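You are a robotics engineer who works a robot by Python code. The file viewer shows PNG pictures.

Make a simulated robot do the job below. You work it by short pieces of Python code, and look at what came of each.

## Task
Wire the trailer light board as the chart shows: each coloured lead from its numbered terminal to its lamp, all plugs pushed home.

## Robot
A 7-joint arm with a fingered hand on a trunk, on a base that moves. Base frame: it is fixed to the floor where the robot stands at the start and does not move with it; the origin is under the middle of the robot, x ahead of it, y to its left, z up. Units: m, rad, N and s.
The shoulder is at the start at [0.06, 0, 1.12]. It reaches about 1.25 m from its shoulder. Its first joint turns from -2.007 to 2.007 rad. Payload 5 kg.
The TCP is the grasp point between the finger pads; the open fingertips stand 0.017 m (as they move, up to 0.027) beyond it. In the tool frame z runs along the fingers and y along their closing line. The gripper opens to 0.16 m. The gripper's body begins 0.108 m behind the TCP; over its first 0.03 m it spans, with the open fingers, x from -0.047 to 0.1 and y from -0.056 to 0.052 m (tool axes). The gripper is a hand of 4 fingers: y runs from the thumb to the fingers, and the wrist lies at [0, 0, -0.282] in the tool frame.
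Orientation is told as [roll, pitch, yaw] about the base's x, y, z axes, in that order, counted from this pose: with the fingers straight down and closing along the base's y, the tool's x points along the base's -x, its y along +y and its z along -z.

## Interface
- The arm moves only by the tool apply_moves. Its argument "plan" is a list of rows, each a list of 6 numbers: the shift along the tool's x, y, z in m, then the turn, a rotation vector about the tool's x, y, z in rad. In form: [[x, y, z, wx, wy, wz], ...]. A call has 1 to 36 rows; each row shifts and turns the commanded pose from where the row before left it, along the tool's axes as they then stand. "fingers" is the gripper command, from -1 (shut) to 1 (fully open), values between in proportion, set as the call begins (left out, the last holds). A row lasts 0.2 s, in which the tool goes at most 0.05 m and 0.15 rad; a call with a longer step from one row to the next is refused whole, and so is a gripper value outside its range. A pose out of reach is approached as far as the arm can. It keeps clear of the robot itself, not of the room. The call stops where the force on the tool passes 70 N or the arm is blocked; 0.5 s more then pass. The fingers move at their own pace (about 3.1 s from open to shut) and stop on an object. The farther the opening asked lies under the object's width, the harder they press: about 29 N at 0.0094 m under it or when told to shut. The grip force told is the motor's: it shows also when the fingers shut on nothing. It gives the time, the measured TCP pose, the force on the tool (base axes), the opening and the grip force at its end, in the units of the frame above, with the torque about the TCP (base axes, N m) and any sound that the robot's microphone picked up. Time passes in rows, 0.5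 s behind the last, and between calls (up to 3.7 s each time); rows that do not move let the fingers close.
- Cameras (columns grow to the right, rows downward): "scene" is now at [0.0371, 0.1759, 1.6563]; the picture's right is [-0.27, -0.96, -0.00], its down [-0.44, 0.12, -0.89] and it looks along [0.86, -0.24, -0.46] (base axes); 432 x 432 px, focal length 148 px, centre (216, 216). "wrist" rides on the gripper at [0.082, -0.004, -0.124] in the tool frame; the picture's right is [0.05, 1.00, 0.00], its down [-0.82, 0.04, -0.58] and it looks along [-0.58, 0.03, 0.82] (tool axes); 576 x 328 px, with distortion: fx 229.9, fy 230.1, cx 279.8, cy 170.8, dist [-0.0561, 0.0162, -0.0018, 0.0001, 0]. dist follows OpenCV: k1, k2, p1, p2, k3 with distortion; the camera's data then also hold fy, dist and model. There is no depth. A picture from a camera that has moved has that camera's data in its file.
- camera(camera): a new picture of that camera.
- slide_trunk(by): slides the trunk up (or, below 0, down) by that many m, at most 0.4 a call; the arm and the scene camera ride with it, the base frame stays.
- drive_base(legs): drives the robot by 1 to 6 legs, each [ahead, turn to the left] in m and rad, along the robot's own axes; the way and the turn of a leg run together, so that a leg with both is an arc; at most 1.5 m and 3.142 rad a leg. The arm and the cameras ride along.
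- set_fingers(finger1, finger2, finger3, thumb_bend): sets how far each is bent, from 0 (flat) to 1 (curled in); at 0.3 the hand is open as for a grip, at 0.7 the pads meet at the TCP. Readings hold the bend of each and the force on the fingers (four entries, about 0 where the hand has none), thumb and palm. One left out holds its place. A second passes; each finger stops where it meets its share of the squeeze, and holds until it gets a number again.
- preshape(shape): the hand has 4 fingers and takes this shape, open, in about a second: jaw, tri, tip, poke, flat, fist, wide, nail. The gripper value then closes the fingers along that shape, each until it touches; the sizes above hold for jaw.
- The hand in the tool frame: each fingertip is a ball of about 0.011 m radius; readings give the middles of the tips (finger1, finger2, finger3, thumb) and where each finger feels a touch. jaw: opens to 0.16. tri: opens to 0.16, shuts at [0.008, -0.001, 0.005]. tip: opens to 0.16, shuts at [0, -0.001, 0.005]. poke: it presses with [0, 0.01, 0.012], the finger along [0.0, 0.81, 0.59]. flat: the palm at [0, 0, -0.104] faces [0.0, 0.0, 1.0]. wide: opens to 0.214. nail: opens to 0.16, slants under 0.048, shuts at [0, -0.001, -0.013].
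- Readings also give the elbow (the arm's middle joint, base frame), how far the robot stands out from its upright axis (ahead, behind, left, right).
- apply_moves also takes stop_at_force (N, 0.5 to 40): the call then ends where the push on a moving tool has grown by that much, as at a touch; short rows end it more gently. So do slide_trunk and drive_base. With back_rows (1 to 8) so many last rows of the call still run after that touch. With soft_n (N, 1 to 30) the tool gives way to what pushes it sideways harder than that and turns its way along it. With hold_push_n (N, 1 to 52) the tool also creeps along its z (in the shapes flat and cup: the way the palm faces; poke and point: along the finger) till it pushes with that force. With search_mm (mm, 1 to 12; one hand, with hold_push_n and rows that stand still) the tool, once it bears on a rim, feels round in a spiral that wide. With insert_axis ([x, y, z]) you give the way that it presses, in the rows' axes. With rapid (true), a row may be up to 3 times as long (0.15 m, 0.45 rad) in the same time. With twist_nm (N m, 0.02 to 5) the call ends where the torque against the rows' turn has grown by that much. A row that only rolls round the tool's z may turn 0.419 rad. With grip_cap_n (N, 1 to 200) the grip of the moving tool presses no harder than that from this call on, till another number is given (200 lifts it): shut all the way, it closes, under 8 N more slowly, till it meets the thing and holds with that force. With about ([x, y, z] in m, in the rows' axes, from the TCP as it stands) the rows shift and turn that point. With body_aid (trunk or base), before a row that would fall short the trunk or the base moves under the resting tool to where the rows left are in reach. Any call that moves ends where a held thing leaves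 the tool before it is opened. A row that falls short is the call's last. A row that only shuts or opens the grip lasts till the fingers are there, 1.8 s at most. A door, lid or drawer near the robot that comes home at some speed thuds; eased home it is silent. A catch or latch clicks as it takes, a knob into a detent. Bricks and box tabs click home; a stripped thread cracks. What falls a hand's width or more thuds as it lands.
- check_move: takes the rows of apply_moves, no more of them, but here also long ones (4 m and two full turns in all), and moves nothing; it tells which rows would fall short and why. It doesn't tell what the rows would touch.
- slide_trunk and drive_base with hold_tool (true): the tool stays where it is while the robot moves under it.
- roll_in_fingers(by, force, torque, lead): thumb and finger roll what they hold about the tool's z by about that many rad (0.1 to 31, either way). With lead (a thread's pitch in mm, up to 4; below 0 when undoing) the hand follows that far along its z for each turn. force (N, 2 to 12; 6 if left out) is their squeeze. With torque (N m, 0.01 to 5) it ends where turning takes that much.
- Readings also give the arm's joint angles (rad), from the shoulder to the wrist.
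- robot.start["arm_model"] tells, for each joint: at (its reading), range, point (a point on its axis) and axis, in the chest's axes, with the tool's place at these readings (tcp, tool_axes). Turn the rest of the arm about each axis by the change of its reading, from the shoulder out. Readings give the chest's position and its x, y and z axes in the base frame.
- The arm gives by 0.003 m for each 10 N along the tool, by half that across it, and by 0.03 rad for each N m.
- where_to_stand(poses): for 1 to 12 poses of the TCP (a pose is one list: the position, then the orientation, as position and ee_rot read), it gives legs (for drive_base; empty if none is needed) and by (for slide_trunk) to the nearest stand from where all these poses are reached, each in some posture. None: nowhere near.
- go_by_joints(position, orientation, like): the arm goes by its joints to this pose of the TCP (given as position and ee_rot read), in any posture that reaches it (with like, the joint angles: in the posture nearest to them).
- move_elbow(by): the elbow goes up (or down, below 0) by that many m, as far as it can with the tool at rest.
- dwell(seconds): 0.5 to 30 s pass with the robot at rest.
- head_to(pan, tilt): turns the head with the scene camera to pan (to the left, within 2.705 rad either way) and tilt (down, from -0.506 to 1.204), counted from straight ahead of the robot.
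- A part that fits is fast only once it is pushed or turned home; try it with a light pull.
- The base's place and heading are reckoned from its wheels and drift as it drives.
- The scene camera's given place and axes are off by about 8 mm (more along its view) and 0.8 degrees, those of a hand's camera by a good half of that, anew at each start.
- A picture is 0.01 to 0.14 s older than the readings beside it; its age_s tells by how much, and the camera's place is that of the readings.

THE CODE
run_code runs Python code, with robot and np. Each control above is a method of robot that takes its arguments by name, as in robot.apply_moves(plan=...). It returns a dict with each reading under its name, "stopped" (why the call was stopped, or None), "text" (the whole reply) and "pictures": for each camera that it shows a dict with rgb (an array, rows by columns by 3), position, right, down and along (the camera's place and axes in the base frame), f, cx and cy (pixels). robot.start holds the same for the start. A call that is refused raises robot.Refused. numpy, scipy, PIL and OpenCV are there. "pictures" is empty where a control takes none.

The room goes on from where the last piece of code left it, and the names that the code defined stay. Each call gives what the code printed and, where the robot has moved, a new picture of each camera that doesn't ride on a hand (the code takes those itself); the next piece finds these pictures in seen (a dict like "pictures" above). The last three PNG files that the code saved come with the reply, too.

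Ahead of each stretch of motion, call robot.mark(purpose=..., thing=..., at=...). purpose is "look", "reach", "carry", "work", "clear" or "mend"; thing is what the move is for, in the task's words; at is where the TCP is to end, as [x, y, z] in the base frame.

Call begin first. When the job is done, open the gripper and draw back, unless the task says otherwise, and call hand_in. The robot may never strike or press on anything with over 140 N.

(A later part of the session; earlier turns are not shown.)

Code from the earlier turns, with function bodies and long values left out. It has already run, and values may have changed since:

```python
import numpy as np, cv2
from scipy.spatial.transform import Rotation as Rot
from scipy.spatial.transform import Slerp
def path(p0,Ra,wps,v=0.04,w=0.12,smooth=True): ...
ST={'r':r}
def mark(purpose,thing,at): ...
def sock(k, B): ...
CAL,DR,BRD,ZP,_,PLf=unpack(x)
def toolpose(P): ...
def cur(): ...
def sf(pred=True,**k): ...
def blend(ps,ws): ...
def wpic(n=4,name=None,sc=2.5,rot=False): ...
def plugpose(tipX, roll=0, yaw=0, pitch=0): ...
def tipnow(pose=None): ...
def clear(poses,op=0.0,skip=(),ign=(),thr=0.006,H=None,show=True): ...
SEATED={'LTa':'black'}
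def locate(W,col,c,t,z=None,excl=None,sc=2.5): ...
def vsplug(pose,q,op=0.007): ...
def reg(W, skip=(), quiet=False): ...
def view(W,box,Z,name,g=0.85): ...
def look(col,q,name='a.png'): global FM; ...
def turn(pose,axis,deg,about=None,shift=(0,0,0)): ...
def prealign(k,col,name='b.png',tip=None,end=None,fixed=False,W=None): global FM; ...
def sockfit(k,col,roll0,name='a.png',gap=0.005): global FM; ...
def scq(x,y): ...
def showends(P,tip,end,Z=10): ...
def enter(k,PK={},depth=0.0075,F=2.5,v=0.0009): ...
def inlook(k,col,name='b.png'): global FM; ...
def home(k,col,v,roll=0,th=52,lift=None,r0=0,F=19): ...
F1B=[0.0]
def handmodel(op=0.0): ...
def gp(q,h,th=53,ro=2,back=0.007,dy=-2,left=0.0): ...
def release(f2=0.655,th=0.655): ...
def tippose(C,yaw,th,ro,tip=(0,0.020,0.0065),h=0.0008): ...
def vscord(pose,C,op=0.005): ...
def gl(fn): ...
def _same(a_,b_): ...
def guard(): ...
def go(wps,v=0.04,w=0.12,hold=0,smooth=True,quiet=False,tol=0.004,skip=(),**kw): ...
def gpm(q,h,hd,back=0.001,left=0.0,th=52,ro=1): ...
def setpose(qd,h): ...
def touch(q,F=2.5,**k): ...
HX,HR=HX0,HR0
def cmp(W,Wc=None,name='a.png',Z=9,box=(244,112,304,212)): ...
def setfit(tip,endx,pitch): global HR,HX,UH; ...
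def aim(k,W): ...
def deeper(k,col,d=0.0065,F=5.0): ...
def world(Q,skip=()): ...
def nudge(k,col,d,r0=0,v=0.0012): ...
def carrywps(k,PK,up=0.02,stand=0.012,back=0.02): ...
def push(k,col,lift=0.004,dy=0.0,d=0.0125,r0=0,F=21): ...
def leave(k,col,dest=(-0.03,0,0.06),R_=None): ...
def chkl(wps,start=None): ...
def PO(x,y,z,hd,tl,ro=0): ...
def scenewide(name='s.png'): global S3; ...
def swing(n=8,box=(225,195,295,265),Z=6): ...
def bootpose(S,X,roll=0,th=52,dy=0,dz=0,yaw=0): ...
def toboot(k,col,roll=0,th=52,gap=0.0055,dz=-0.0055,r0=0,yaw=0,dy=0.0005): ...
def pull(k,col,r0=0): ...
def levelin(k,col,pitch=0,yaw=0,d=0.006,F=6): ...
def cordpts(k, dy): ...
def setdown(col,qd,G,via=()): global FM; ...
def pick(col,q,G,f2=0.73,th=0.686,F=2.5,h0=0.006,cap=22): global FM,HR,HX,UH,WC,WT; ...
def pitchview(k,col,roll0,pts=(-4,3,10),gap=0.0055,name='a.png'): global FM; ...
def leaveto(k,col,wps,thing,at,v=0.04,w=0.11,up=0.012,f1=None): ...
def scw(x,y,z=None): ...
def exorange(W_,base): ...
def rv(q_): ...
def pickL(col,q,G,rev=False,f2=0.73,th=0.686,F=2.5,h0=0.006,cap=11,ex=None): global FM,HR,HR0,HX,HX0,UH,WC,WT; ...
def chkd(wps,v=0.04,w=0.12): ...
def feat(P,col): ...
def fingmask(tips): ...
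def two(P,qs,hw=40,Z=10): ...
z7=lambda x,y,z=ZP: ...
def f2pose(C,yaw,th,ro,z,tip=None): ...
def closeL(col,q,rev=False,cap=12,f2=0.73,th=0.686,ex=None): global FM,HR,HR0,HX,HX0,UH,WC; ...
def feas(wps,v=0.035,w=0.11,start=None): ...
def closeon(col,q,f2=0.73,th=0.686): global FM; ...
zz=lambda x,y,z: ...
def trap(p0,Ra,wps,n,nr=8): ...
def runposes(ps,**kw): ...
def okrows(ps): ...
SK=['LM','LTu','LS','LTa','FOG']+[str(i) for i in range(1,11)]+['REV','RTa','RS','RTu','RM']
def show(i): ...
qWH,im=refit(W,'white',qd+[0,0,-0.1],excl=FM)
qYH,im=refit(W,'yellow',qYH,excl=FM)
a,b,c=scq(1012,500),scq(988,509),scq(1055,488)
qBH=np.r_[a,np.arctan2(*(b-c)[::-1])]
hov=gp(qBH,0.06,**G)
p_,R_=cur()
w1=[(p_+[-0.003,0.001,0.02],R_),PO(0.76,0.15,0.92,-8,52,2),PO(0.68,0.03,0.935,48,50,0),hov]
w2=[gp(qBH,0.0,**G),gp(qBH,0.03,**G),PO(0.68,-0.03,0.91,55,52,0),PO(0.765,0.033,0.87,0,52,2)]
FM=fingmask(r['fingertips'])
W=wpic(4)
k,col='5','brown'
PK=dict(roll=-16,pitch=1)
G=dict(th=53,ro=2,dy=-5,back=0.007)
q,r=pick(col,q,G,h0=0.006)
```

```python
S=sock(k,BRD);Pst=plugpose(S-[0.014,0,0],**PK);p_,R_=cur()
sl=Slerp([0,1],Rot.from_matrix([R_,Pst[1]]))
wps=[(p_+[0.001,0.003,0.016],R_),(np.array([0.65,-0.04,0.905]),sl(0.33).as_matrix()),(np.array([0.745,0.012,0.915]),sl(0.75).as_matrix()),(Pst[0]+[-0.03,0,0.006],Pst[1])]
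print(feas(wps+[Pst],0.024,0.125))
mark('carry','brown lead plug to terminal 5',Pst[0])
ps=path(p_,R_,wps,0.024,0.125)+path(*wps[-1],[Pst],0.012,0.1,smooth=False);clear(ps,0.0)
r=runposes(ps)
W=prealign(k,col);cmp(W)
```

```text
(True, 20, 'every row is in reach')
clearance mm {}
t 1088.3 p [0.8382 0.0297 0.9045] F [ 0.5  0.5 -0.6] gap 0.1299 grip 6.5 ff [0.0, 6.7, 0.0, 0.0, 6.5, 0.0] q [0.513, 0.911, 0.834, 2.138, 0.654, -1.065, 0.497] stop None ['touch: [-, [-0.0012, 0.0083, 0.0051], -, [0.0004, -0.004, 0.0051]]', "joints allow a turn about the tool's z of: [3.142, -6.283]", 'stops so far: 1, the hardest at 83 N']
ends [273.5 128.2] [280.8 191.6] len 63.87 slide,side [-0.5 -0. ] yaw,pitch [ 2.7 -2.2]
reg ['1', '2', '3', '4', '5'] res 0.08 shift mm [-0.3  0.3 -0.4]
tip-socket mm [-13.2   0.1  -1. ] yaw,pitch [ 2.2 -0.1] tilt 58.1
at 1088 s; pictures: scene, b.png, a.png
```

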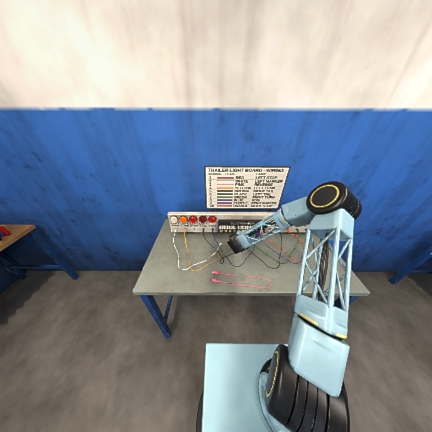

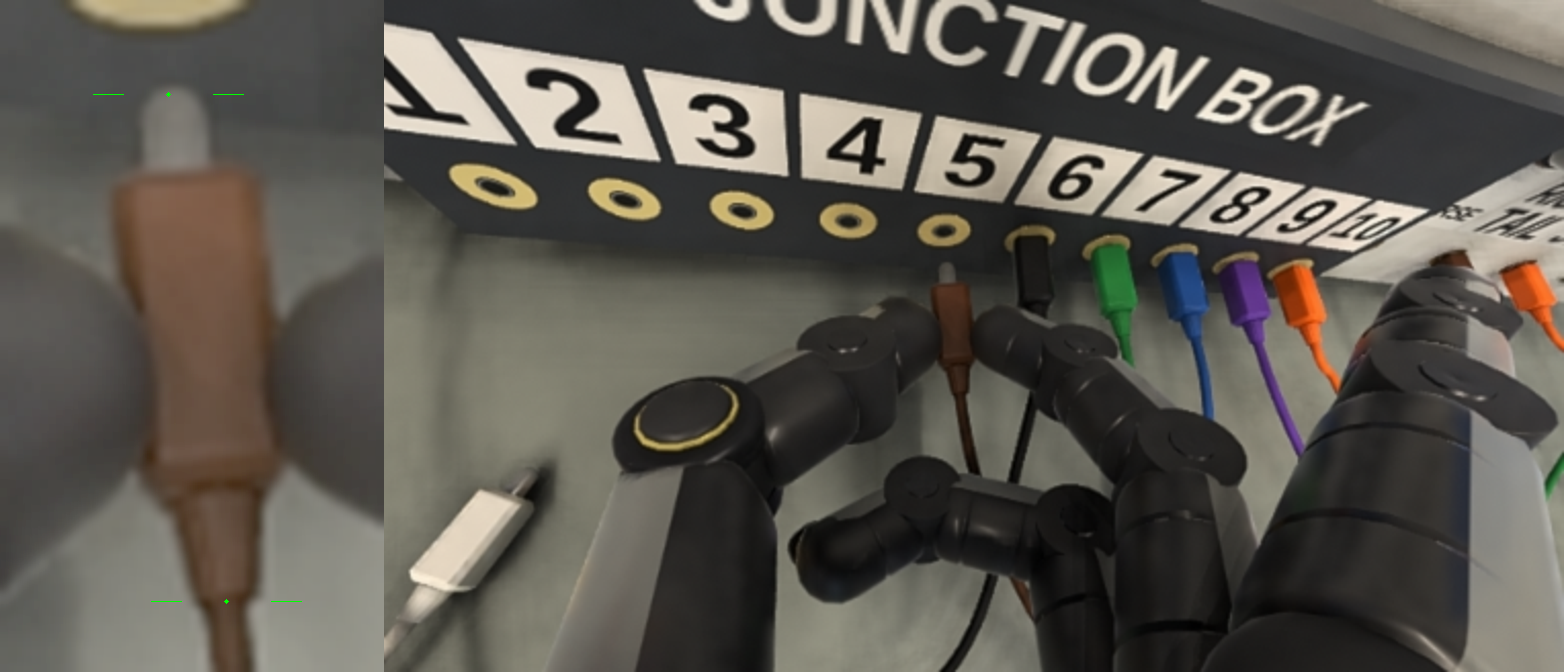

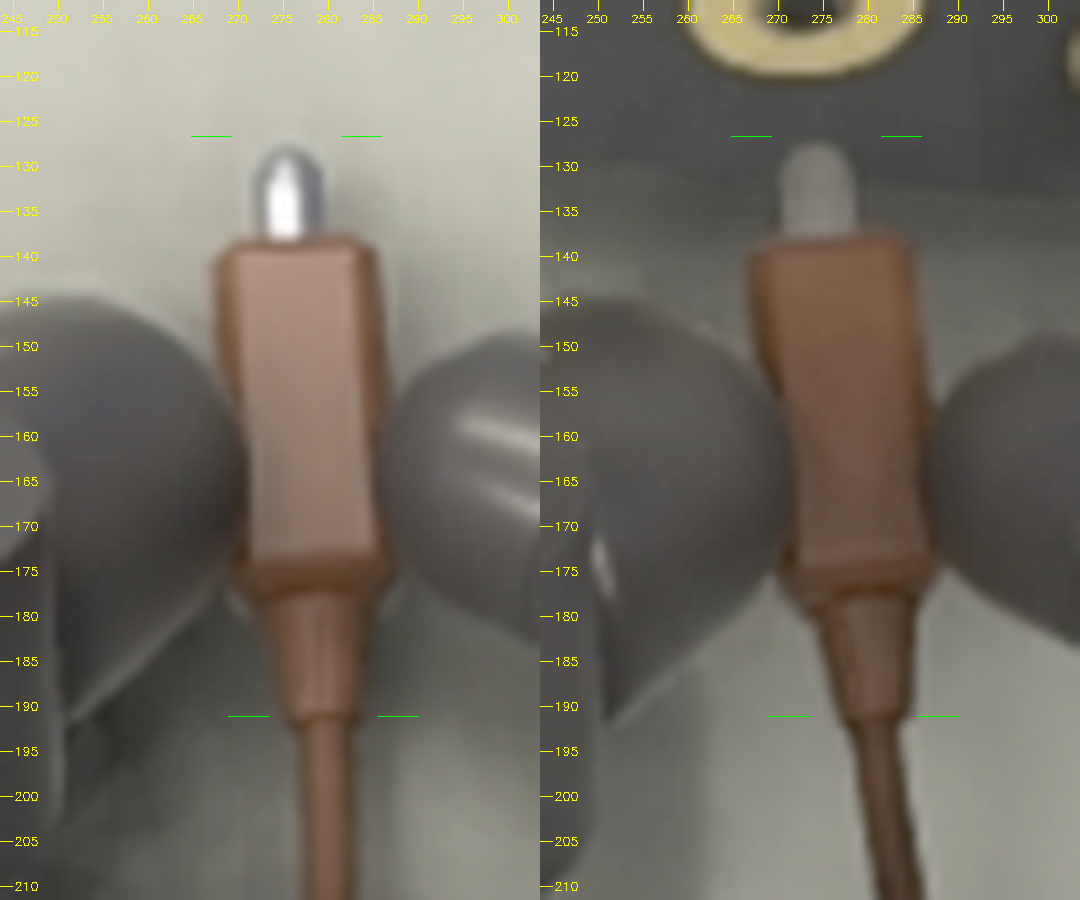

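```python
setfit(np.array([273.7,127.0]),280.8,0);aim(k,W)
mark('work','brown lead plug in terminal 5',plugpose(S+[0.005,0,0],**PK)[0])
r=enter(k,PK,depth=0.0065,F=2.5);o_=inlook(k,col);cmp(o_[0])
```

```text
slide,side [-0.4 -0.2] yaw 2.5 (array([273.7, 127. ]), array([280.8   , 191.3191]))
reg ['1', '2', '3', '4', '5'] res 0.08 shift mm [-0.3  0.3 -0.4]
tip-socket mm [-12.9   0.3   0.1] yaw,pitch [2.7 2.1] tilt 58.1
stopped [ 0.4  0.2 -0.8] [0.1, 6.7, 0.0, 0.1, 6.4, 0.0] tip [3.2 0.7 0.8] ['touch: [-, [-0.0004, 0.0098, 0.0048], -, [-0.0009, -0.0039, 0.0055]]']
5 gap 7.8 yaw 0.4 pitch -0.2 boot-socket [-44.4  -0.3   0.1] rigid tip [ 3.7 -0.1  1. ] boot moved px [0.4 1.1] rings 4
at 1092 s; pictures: scene, b.png, a.png
```

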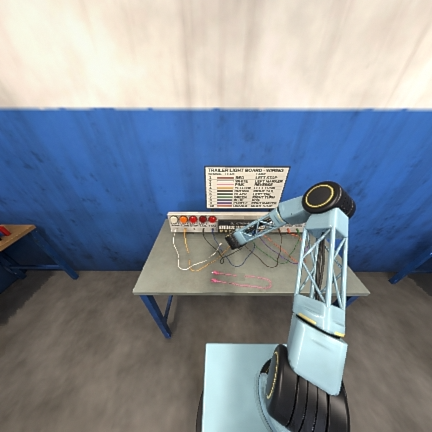

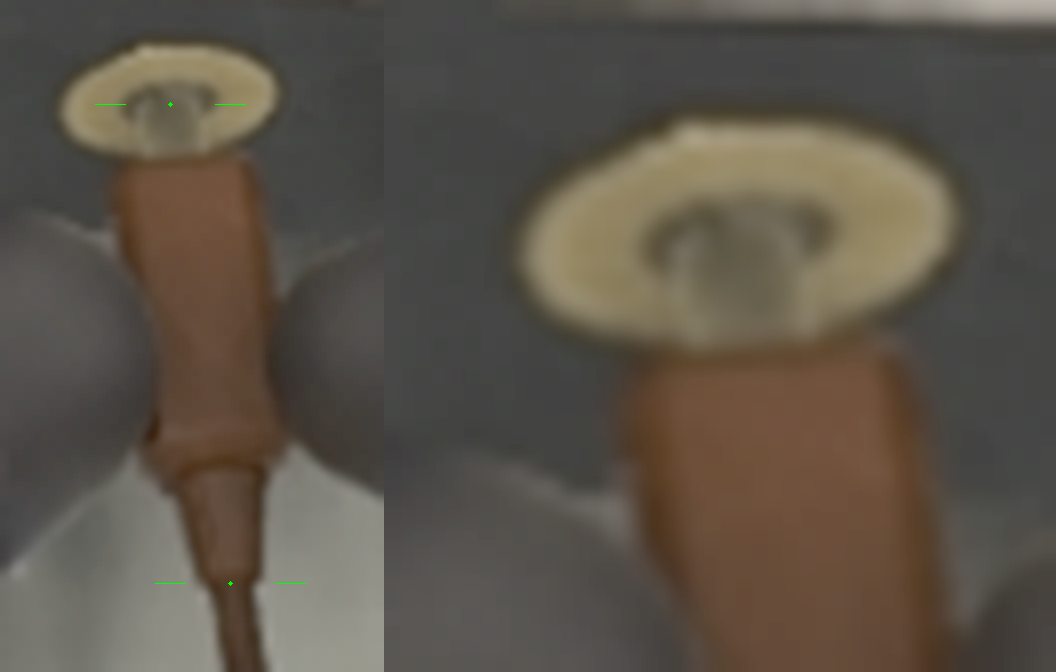

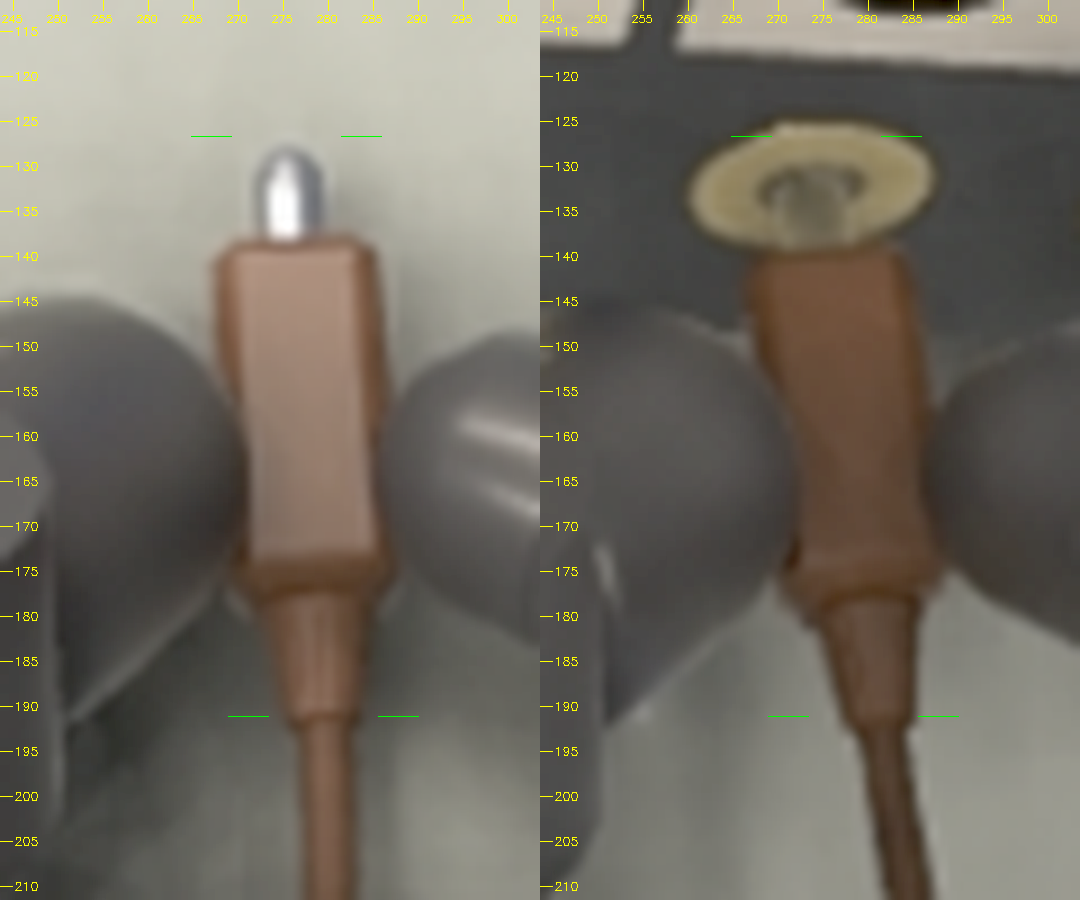

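```python
r,gap=levelin(k,col,0,0,0.0066,6)
```

```text
stopped [-0.5 -0.3  0.1] [0.0, 6.6, 0.0, 0.0, 6.5, 0.0] ['touch: [-, [-0.0014, 0.0093, 0.0055], -, [0.0005, -0.003, 0.0052]]']
5 gap 5.4 yaw 0.4 pitch 0.8 boot-socket [-42.   -0.4  -0.6] rigid tip [6.  0.3 0.3] boot moved px [1.  1.1] rings 4
at 1093 s; pictures: scene, b.png
```

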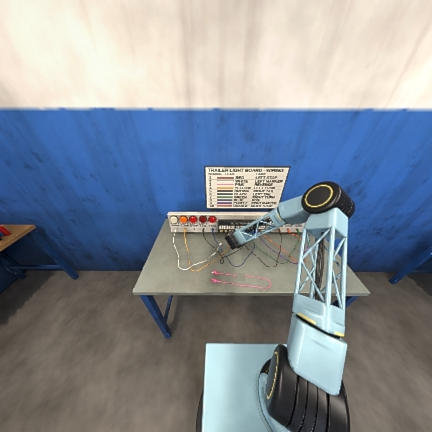

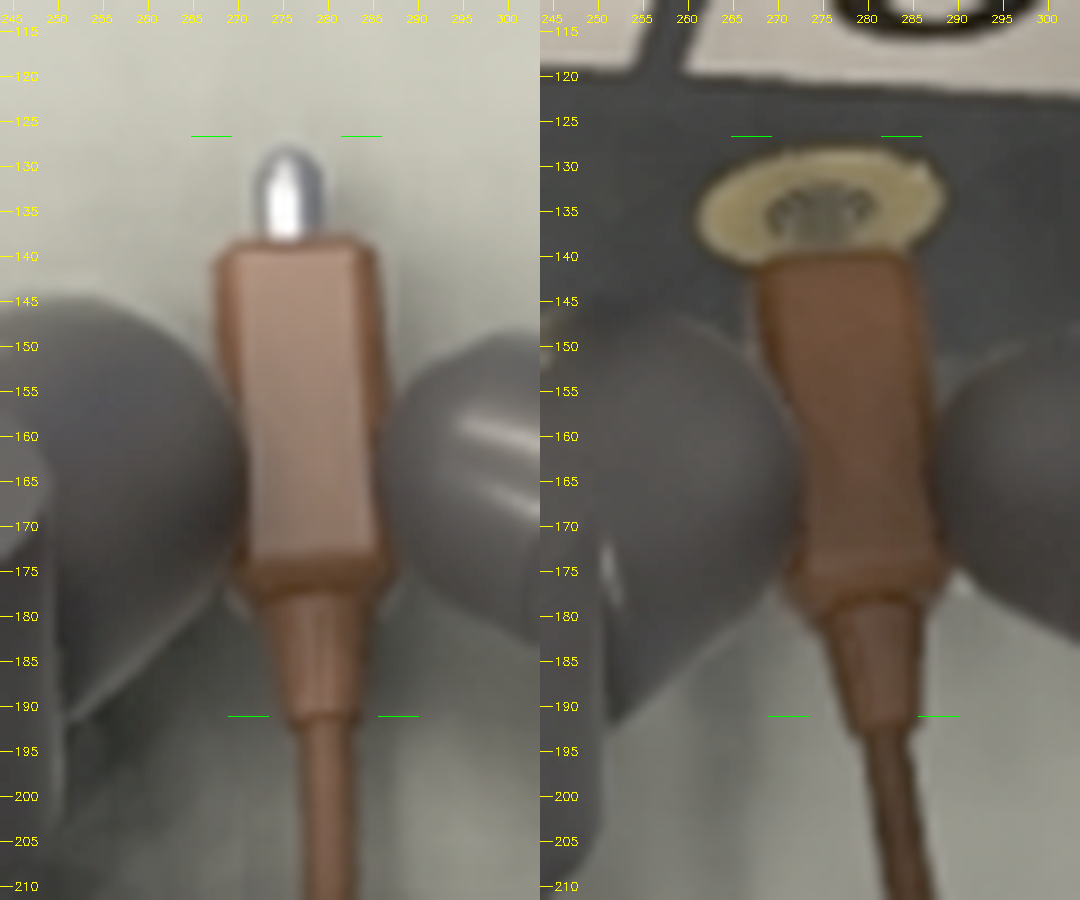

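```python
v_=toboot(k,col,roll=-24,gap=0.0054,dz=-0.0048,r0=-16,yaw=0)
```

```text
[ 0.   0.6 -0.3] [0.0, 1.1, 0.0, 0.1, 0.1, 0.1] 0.639 0.66
5 gap 4.2 yaw,pitch,roll [ 0.8  3.6 -8.9] side -0.4 rms 0.13 dil -0.28 PC-S [-39.2   0.3  -5.2] rings 4
at 1096 s; pictures: scene, a.png
```

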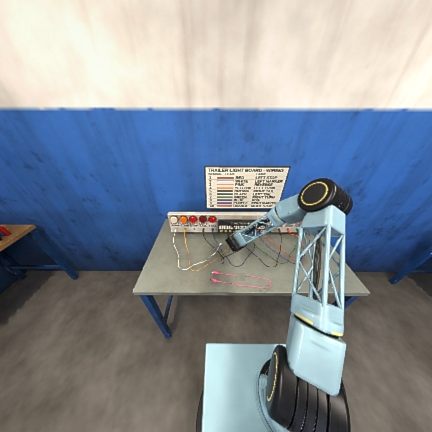

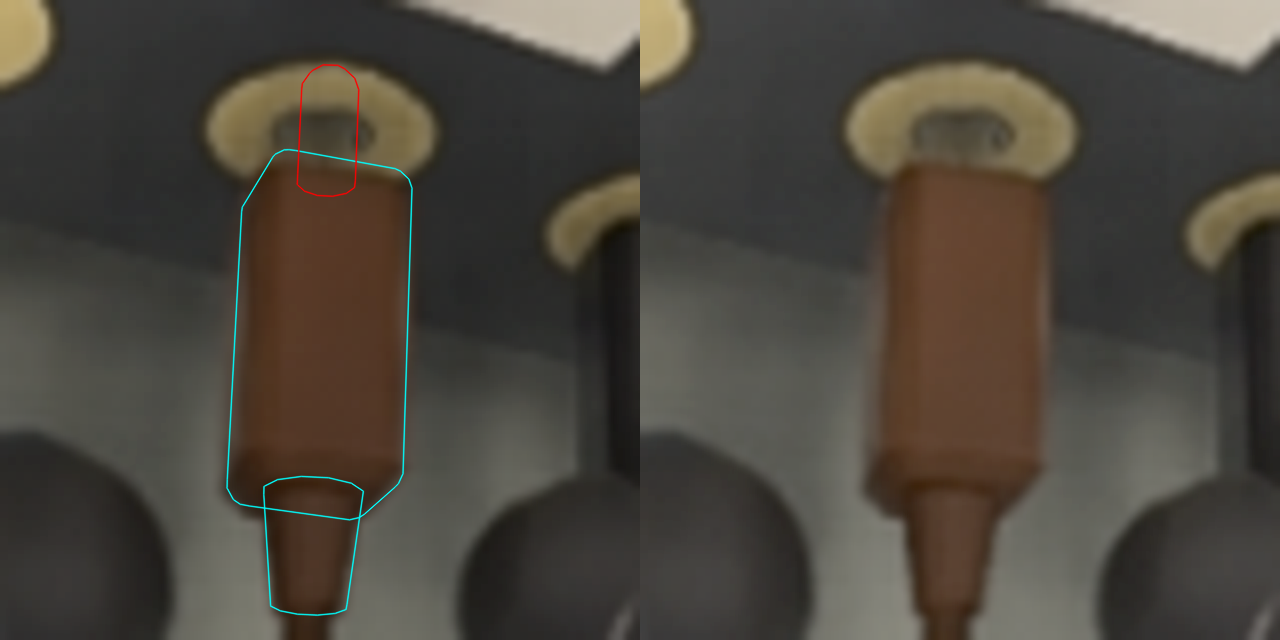

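```python
print(ST['r']['fingertips'])
p_,R_=cur();r=go([(p_+[-0.0003,0.0005,0.0022],R_)],v=0.003,smooth=False,quiet=True,tol=0.007)
r=sf(finger2=0.745,thumb_bend=0.70);v_=sockfit(k,col,-12,gap=0.005)
```

```text
[[0.0296, 0.1273, -0.0167], [0.0005, 0.0253, 0.0045], [-0.0295, -0.0262, -0.0535], [-0.0001, -0.0204, 0.0034]]
t 1098.4 p [0.8422 0.026  0.8939] F [-1.6 -0.1 -0.9] gap 0.1267 grip 6.6 ff [0.1, 5.2, 0.1, 0.0, 6.5, 0.0] q [0.44, 0.88, 0.761, 2.098, 0.754, -1.018, 0.293] stop None ['mean force: [-0.6, -0.61, 0.08]', 'touch: [-, [0.0038, 0.0072, 0.0086], -, [0.0038, -0.0051, 0.0075]]', 'stops so far: 1, the hardest at 83 N']
   [[0.0296, 0.1273, -0.0167], [0.0003, 0.0106, 0.0028], [-0.0295, -0.0262, -0.0535], [-0.0004, -0.01, 0.003]] [0.0, 0.71, 1.0, 0.37]
5 gap 4.8 yaw,pitch,roll [  0.9   3.5 -25. ] side 0.2 rms 0.09 dil 0.56 PC-S [-40.3   0.8  -2.6] rings 4
at 1098 s; pictures: scene, a.png
```

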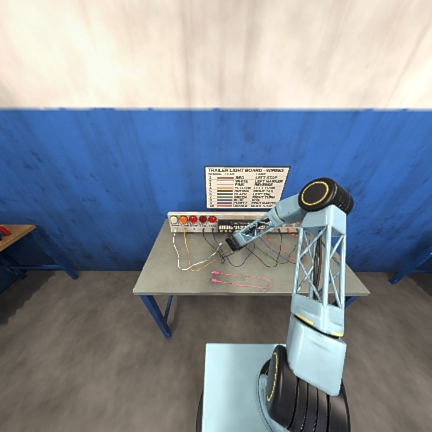

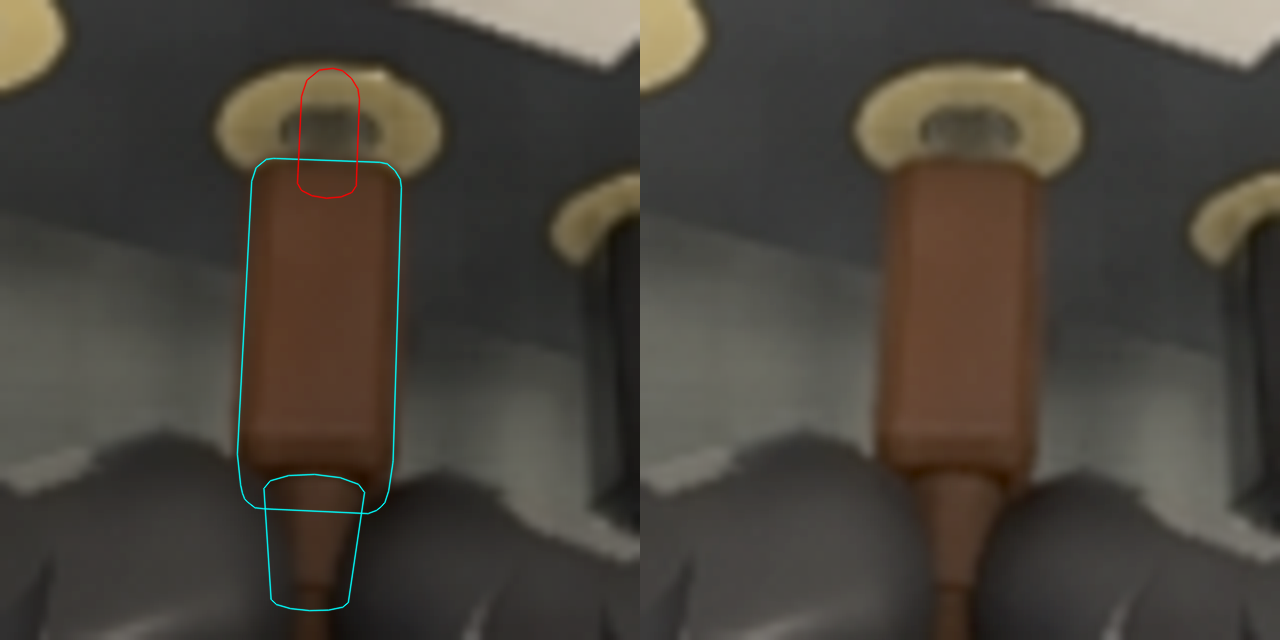

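```python
r,v_,snap=push(k,col,lift=0.0018,dy=0.0003,r0=-25,d=0.0135,F=23)
if snap:
    r,v_=pull(k,col,-25);SEATED[k]=col
```

```text
SNAP [-22.8  -1.   -3.1] [0.2, 14.1, 0.1, 0.1, 15.9, 0.0] False ['touch: [-, [0.0044, 0.0082, 0.0098], -, [0.005, -0.004, 0.0099]]', 'heard: snap']
5 gap -0.6 yaw,pitch,roll [  2.2   3.5 -24.2] side 0.2 rms 0.1 dil 0.59 PC-S [-34.    1.3  -2.2] rings 4
pull [ 4.7  0.2 -1.7] [0.1, 1.6, 0.0, 0.1, 3.7, 0.0] []
5 gap -0.7 yaw,pitch,roll [  1.6   1.1 -25.8] side 0.2 rms 0.11 dil 0.44 PC-S [-35.8   1.2  -1.6] rings 4
at 1102 s; pictures: scene, a.png
```

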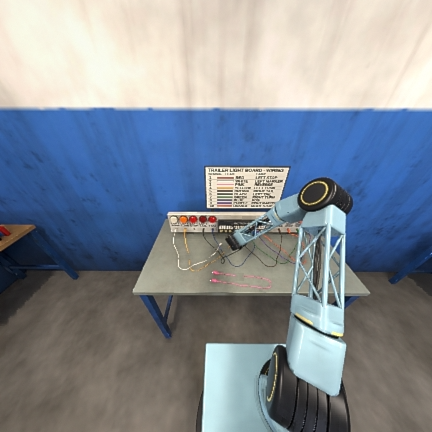

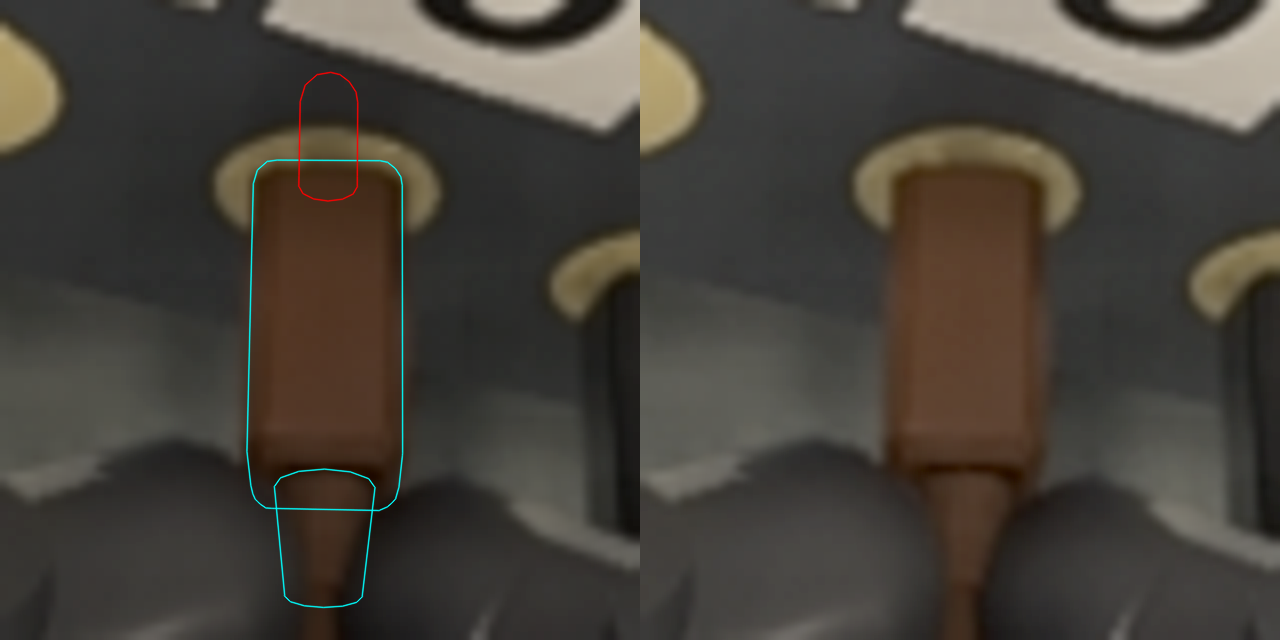

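```python
G=dict(th=53,ro=2,dy=-3,back=0.007);P_=gp(qYH,0,**G)
print(vsplug(P_,qWH),vscord(P_,cordpts('5',-0.02)),vscord(P_,cordpts('6',0.01)));clear([P_],0.007)
hov=gp(qYH,0.05,**G);print(feas([hov]))
r=leaveto(k,col,[PO(0.80,0.07,0.925,-18,53,-8),hov],'free plug of the yellow lead',P_[0],v=0.02,w=0.1)
k,col='4','yellow'
W,q=look(col,qYH)
```

```text
{} {'f1': 52.6, 'f2': 54.3, 'f3': 95.1} {'f1': 51.8, 'f2': 61.2, 'f3': 98.6}
clearance mm {'f2/table': (0.4, 0), 'f3/table': (4.9, 0), 'th/table': (0.1, 0)}
(True, 9, 'every row is in reach')
t 1106.5 p [0.7772 0.1007 0.9072] F [-0.2 -0.7 -0.7] gap 0.1372 grip 0.0 ff [0.0, 0.1, 0.0, 0.1, 0.0, 0.0] q [0.339, 0.927, 0.934, 2.112, 1.08, -1.321, 0.867] stop None ["joints allow a turn about the tool's z of: [2.793, -4.014]", 'stops so far: 1, the hardest at 83 N']
  est [0.7779 0.1008 0.907 ] err [-0.0017  0.0003 -0.    ] 0.0046
yellow [0.7905 0.096 ] -32.0 rms 0.09 dil 0.27
pinch: ahead, left, above table mm [-9.5 -0.1 62.7] hand yaw 0.2
at 1106 s; pictures: scene, a.png
```

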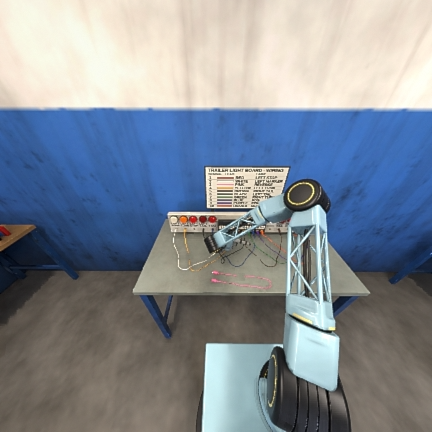

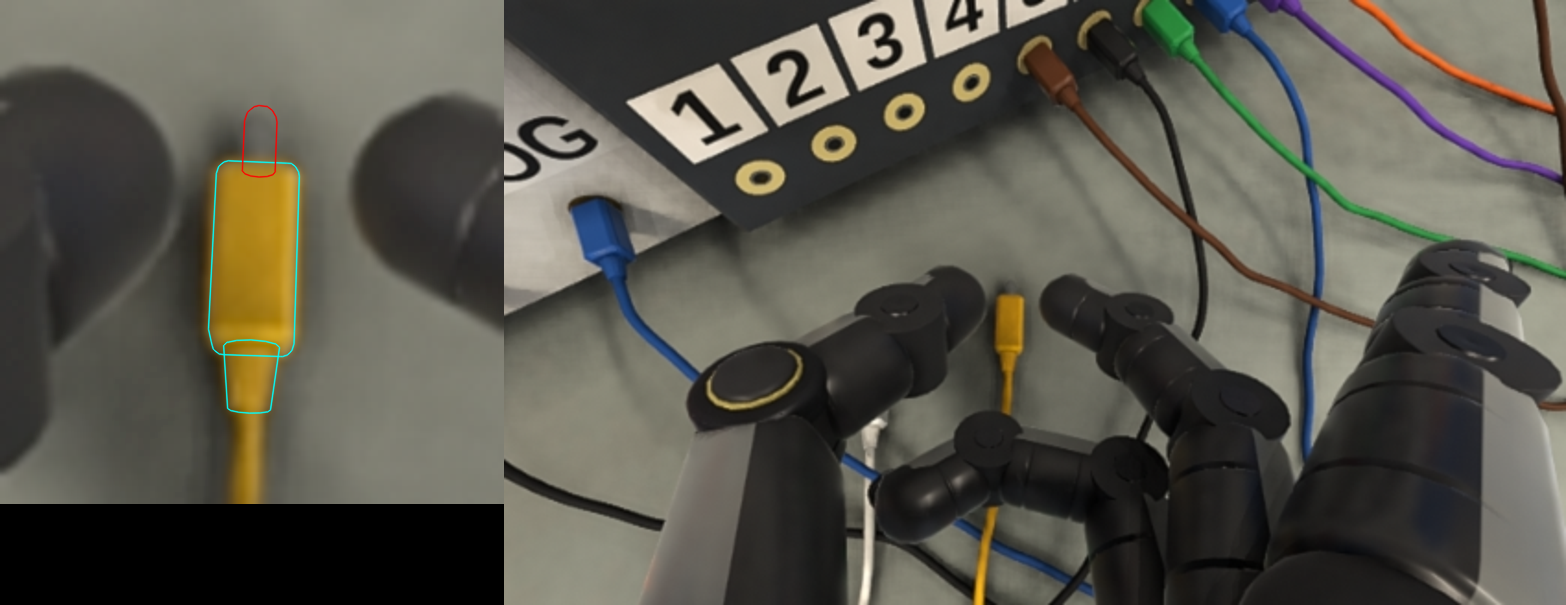

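```python
G=dict(th=53,ro=2,dy=-2,back=0.007)
q,r=pick(col,q,G,h0=0.005)
```

```text
yellow [0.7909 0.0946] -31.9 rms 0.13 dil 0.25
pinch: ahead, left, above table mm [-7.   0.8 17.9] hand yaw -2.2
touch 13.1 [0.1, 2.1, 0.1, 0.1, 0.0, 0.1] [0.1 0.7 1.9]
t 1111.5 p [0.7794 0.0995 0.8573] F [-0.   0.7  2.2] gap 0.1312 grip 7.3 ff [0.0, 6.7, 0.0, 0.0, 7.8, 0.0] q [0.295, 1.023, 0.878, 2.075, 1.028, -1.368, 0.935] stop None ['mean force: [-0.39, 0.45, 2.41]', 'touch: [-, [-0.0002, 0.009, 0.0048], -, [0.0004, -0.0045, 0.0046]]', 'stops so far: 1, the hardest at 83 N']
   [[0.0296, 0.1273, -0.0167], [-0.0002, 0.0174, 0.0048], [-0.0295, -0.0262, -0.0535], [0.0004, -0.0153, 0.004]] [0.0, 0.67, 1.0, 0.69]
pinch: ahead, left, above table mm [-7.4  3.4 11.9] hand yaw -2.1
yellow [0.7908 0.091 ] -31.8 rms 0.11 dil 0.7
ends [276.2 123.9] [277.7 192. ] len 68.21 slide,side [-2.6  0.2] yaw,pitch [ 0.9 10.6]
at 1111 s; pictures: scene, a.png
```

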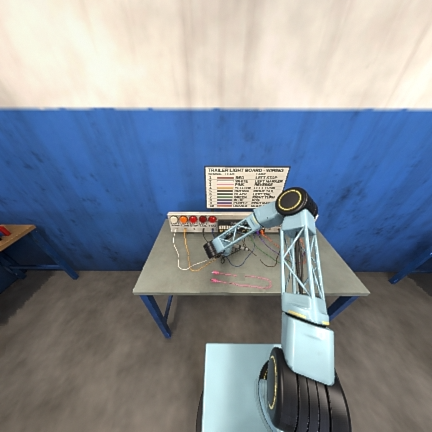

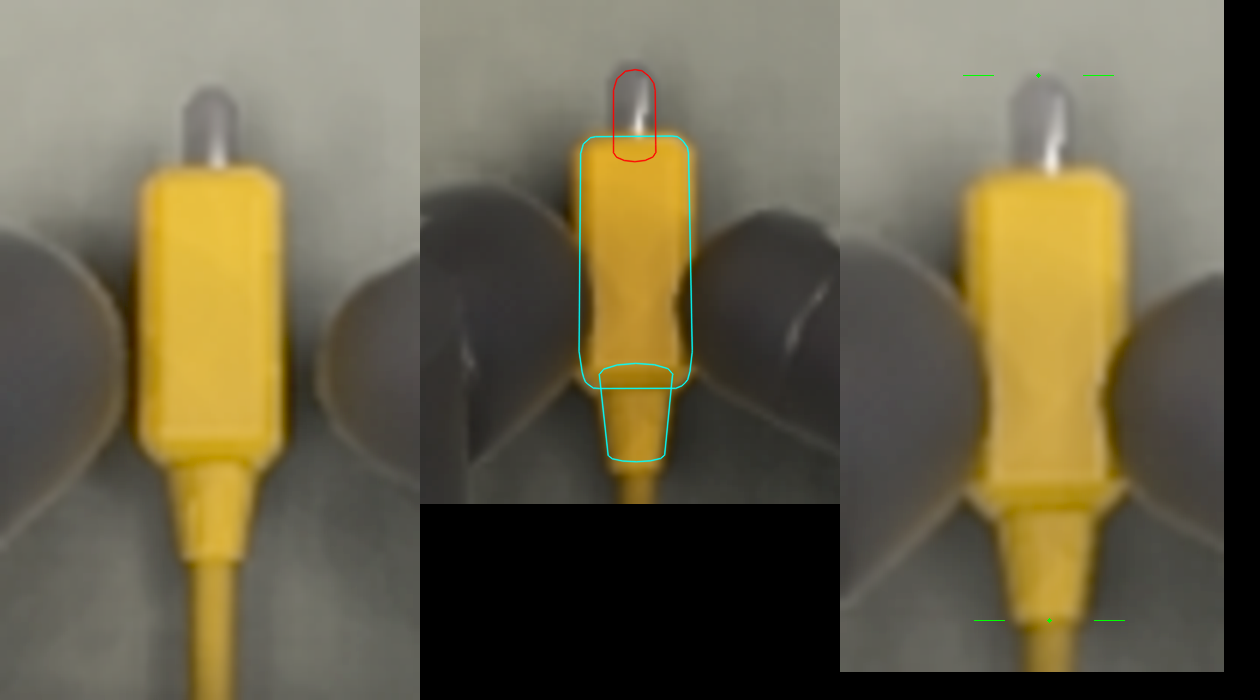

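```python
PK=dict(roll=-16,pitch=2);S=sock(k,BRD)
wp_=carrywps(k,PK,0.02,stand=0.014,back=0.014);clear(path(*cur(),wp_,0.012,0.07),0.0);print(feas(wp_,0.012,0.08))
mark('carry','yellow lead plug to terminal 4',wp_[-1][0])
r=go(wp_,v=0.012,w=0.08);W=prealign(k,col);cmp(W)
```

```text
clearance mm {'f2/table': (4.0, 0), 'th/table': (3.2, 0)}
(True, 12, 'every row is in reach')
t 1114.3 p [0.8394 0.0619 0.9032] F [-0.4 -0.2  0.6] gap 0.1311 grip 6.2 ff [0.0, 6.2, 0.0, 0.0, 6.3, 0.1] q [0.45, 0.864, 0.855, 2.04, 1.002, -0.923, 0.255] stop None ['touch: [-, [-0.0003, 0.0092, 0.0035], -, [-0.0001, -0.0038, 0.0045]]', "joints allow a turn about the tool's z of: [3.491, -6.283]", 'stops so far: 1, the hardest at 83 N']
  est [0.8404 0.0625 0.9032] err [-0.0008 -0.001  -0.0006] 0.0055
ends [272.6 124.4] [278.5 192.9] len 68.72 slide,side [-3.6  0.9] yaw,pitch [ 4.6 12.7]
reg ['1', '2', '3', '4'] res 0.04 shift mm [-0.2 -0.7  0.7]
tip-socket mm [-13.5   2.1   0. ] yaw,pitch [4.5 3.1] tilt 47.3
at 1114 s; pictures: scene, b.png, a.png
```

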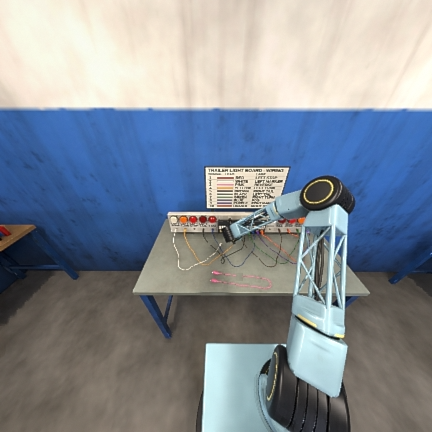

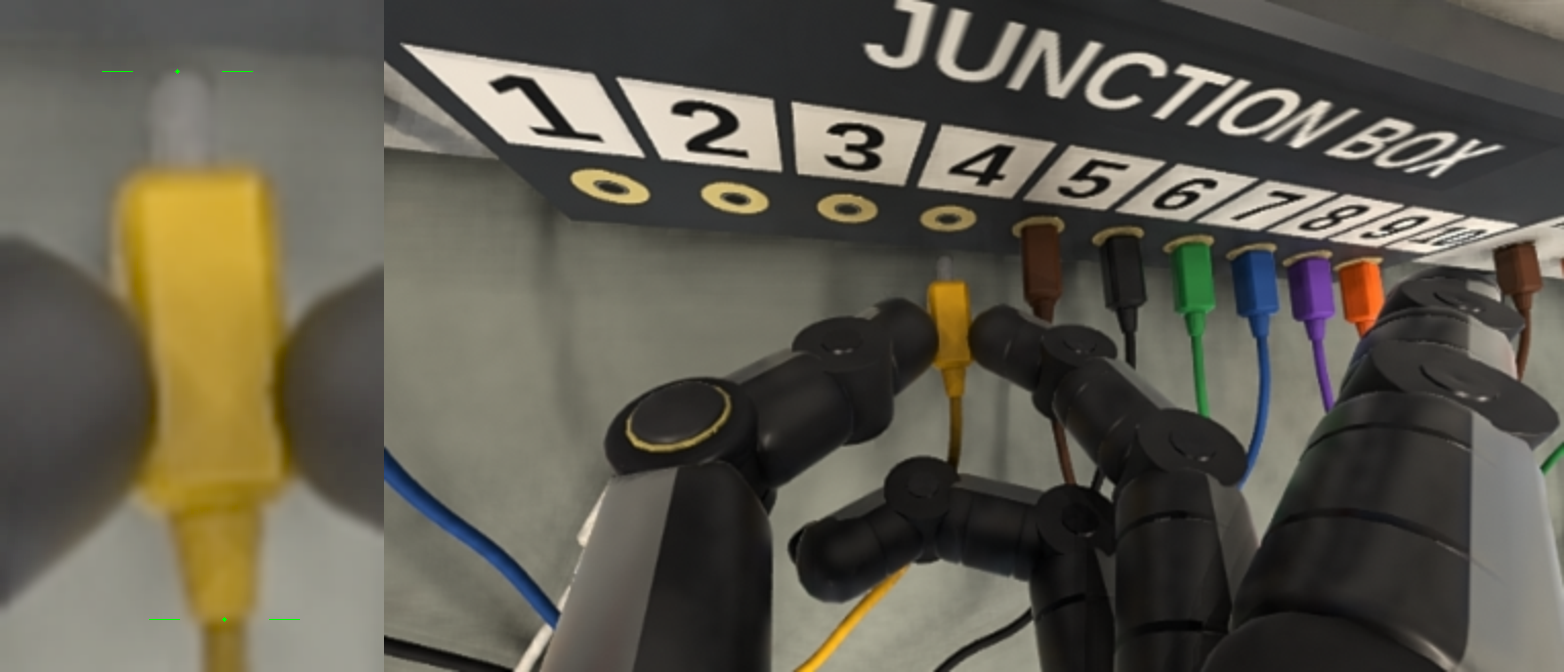

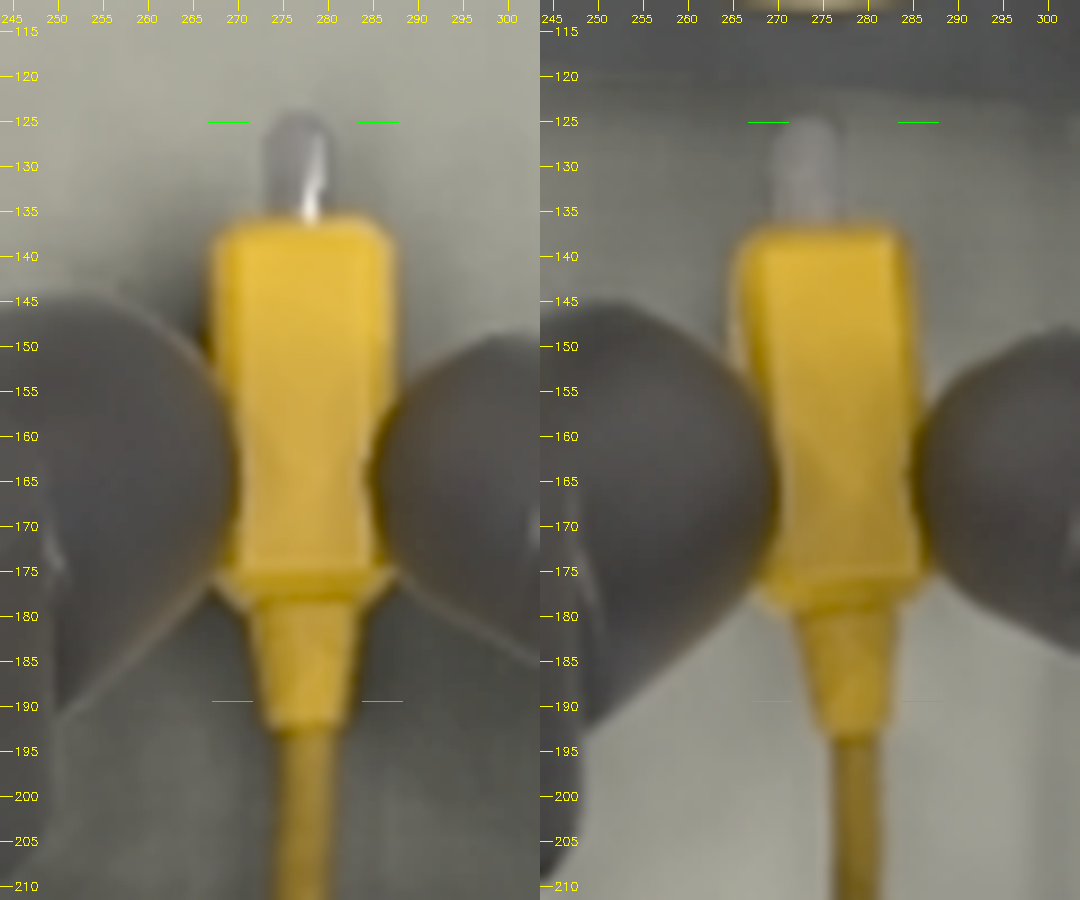

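```python
setfit(np.array([273.0,124.2]),278.7,13.5);aim(k,W);PK=dict(roll=-17,pitch=3)
clear([plugpose(S+[0.006,0,0],**PK)],0.0)
mark('work','yellow lead plug in terminal 4',plugpose(S+[0.005,0,0],**PK)[0])
r=enter(k,PK,depth=0.0065,F=2.5);o_=inlook(k,col);cmp(o_[0])
```

```text
slide,side [-3.7  0.7] yaw 4.4 (array([273. , 124.2]), array([278.7   , 192.8293]))
reg ['1', '2', '3', '4'] res 0.04 shift mm [-0.2 -0.7  0.7]
tip-socket mm [-13.5   1.9   0.5] yaw,pitch [4.5 3.9] tilt 47.3
clearance mm {'f2/plugs': (3.0, 0), 'th/box': (4.9, 0)}
stopped [-0.9  0.2  0. ] [0.1, 6.3, 0.1, 0.1, 6.7, 0.0] tip [ 2.3  0.3 -0.2] ['touch: [-, [-0.0003, 0.0088, 0.0042], -, [0.0005, -0.0039, 0.0041]]']
4 gap 9.2 yaw 0.5 pitch -0.6 boot-socket [-45.8  -0.5   0.5] rigid tip [ 1.9 -0.8  3.1] boot moved px [0.3 0.7] rings 4
at 1118 s; pictures: scene, b.png, a.png
```

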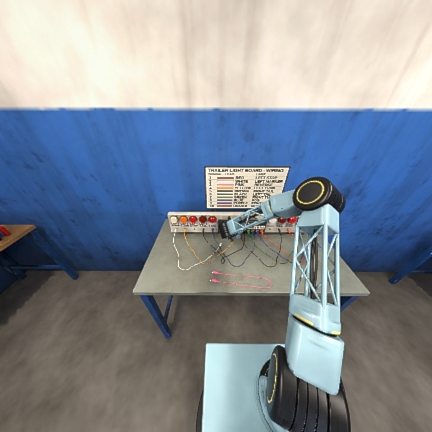

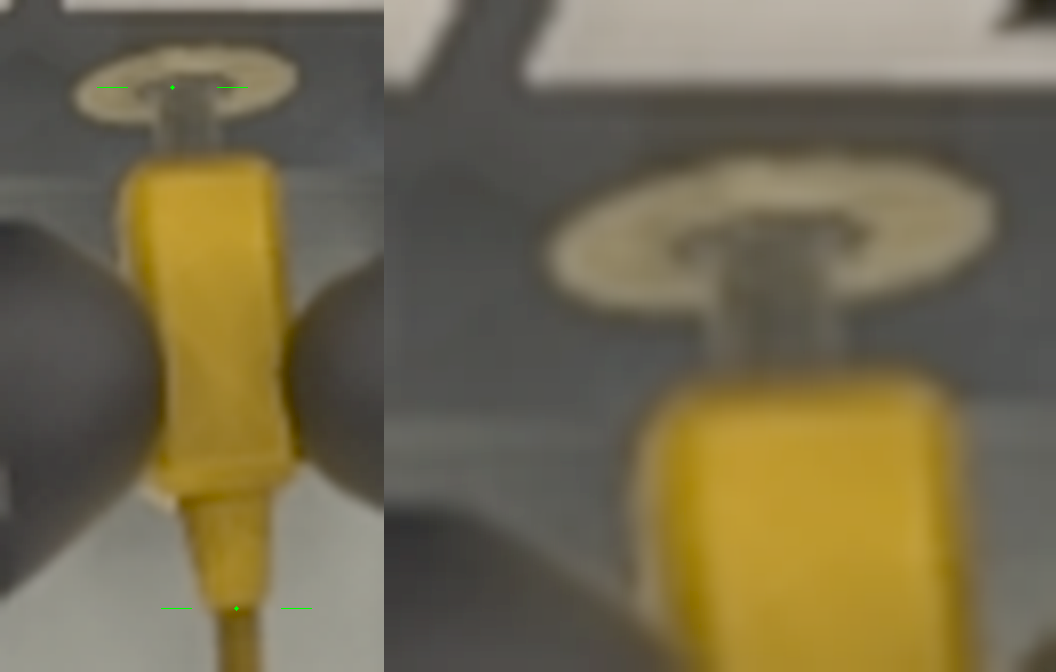

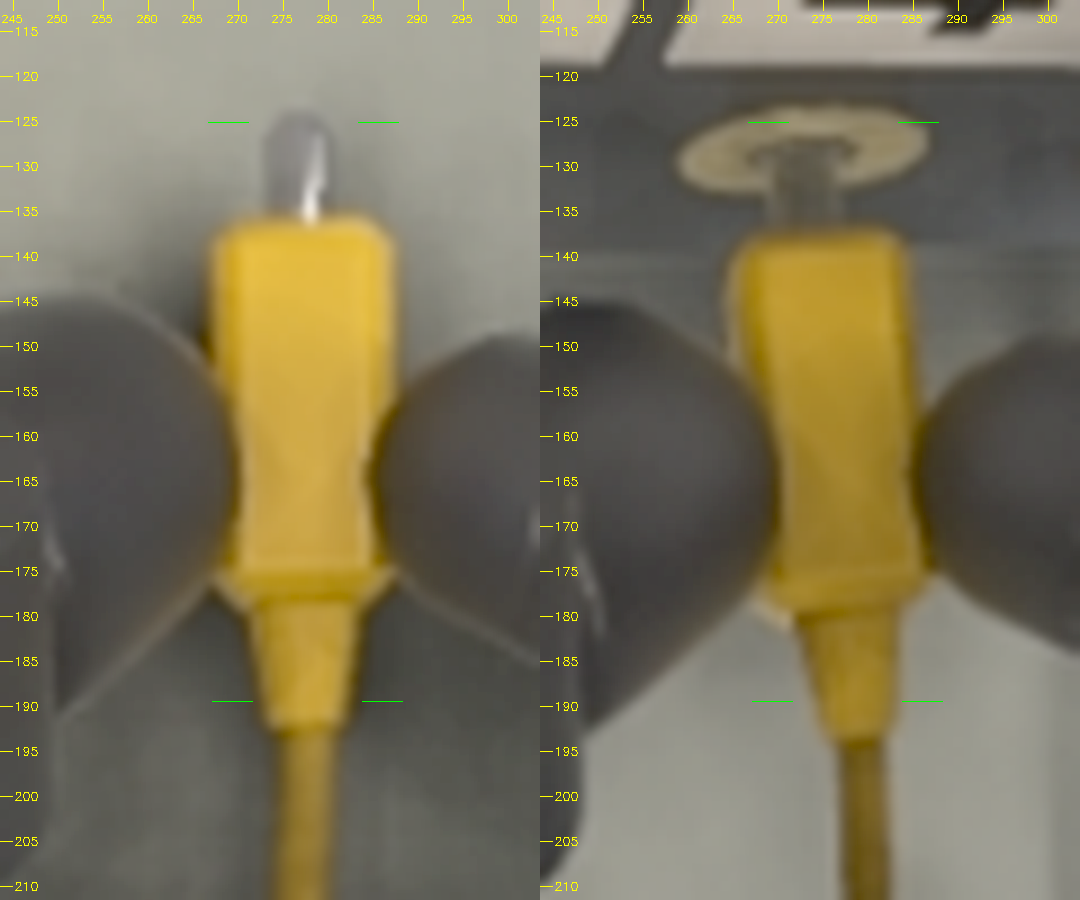

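```python
W=o_[0];Q,pose,o=reg(W,skip=('LS','REV'));ST['est']=pose
ax=pose[1]@HR[:,0];E=pose[0]+pose[1]@(HX-HR[:,0]*0.0236);print(((tipnow(pose)-S)*1000).round(1),((E-S)*1000).round(1),np.degrees([np.arctan2(ax[1],ax[0])-BRD[3],np.arcsin(ax[2])]))
_reg0=reg
def reg(W,skip=(),quiet=False):
    # drop rings that lie far from the hand: they are small and are mis-found
    p_=toolpose(W)[0];far=tuple(s for s in SK if abs(sock(s,BRD)[1]-p_[1])>0.24)
    return _reg0(W,skip=tuple(skip)+far,quiet=quiet)
```

```text
reg ['1', '2', '3', '4'] res 0.03 shift mm [ 0.4 -0.5  0.3]
[ 3.1 -0.6 -0.2] [-44.1  -0.5  -2.8] [-0.1985  3.1769]
at 1118 s; pictures: none, as the robot has not moved
```

```python
P1=turn(cur(),'y',2.5,about=S);print(np.degrees(np.arcsin((P1[1]@HR[:,0])[2])))
```

```text
0.6768223708870174
at 1118 s; pictures: none, as the robot has not moved
```

```python
r,gap=levelin(k,col,2.5,0,0.0066,6)
```

```text
stopped [-1.8  0.2 -0.1] [0.0, 6.6, 0.0, 0.1, 6.5, 0.0] ['touch: [-, [-0.0001, 0.0092, 0.0043], -, [0.0002, -0.0031, 0.0045]]']
4 gap 6.1 yaw 0.1 pitch 0.8 boot-socket [-42.7  -0.1  -0.6] rigid tip [ 5.8  0.  -0.2] boot moved px [0.5 1.7] rings 3
at 1120 s; pictures: scene, b.png
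```

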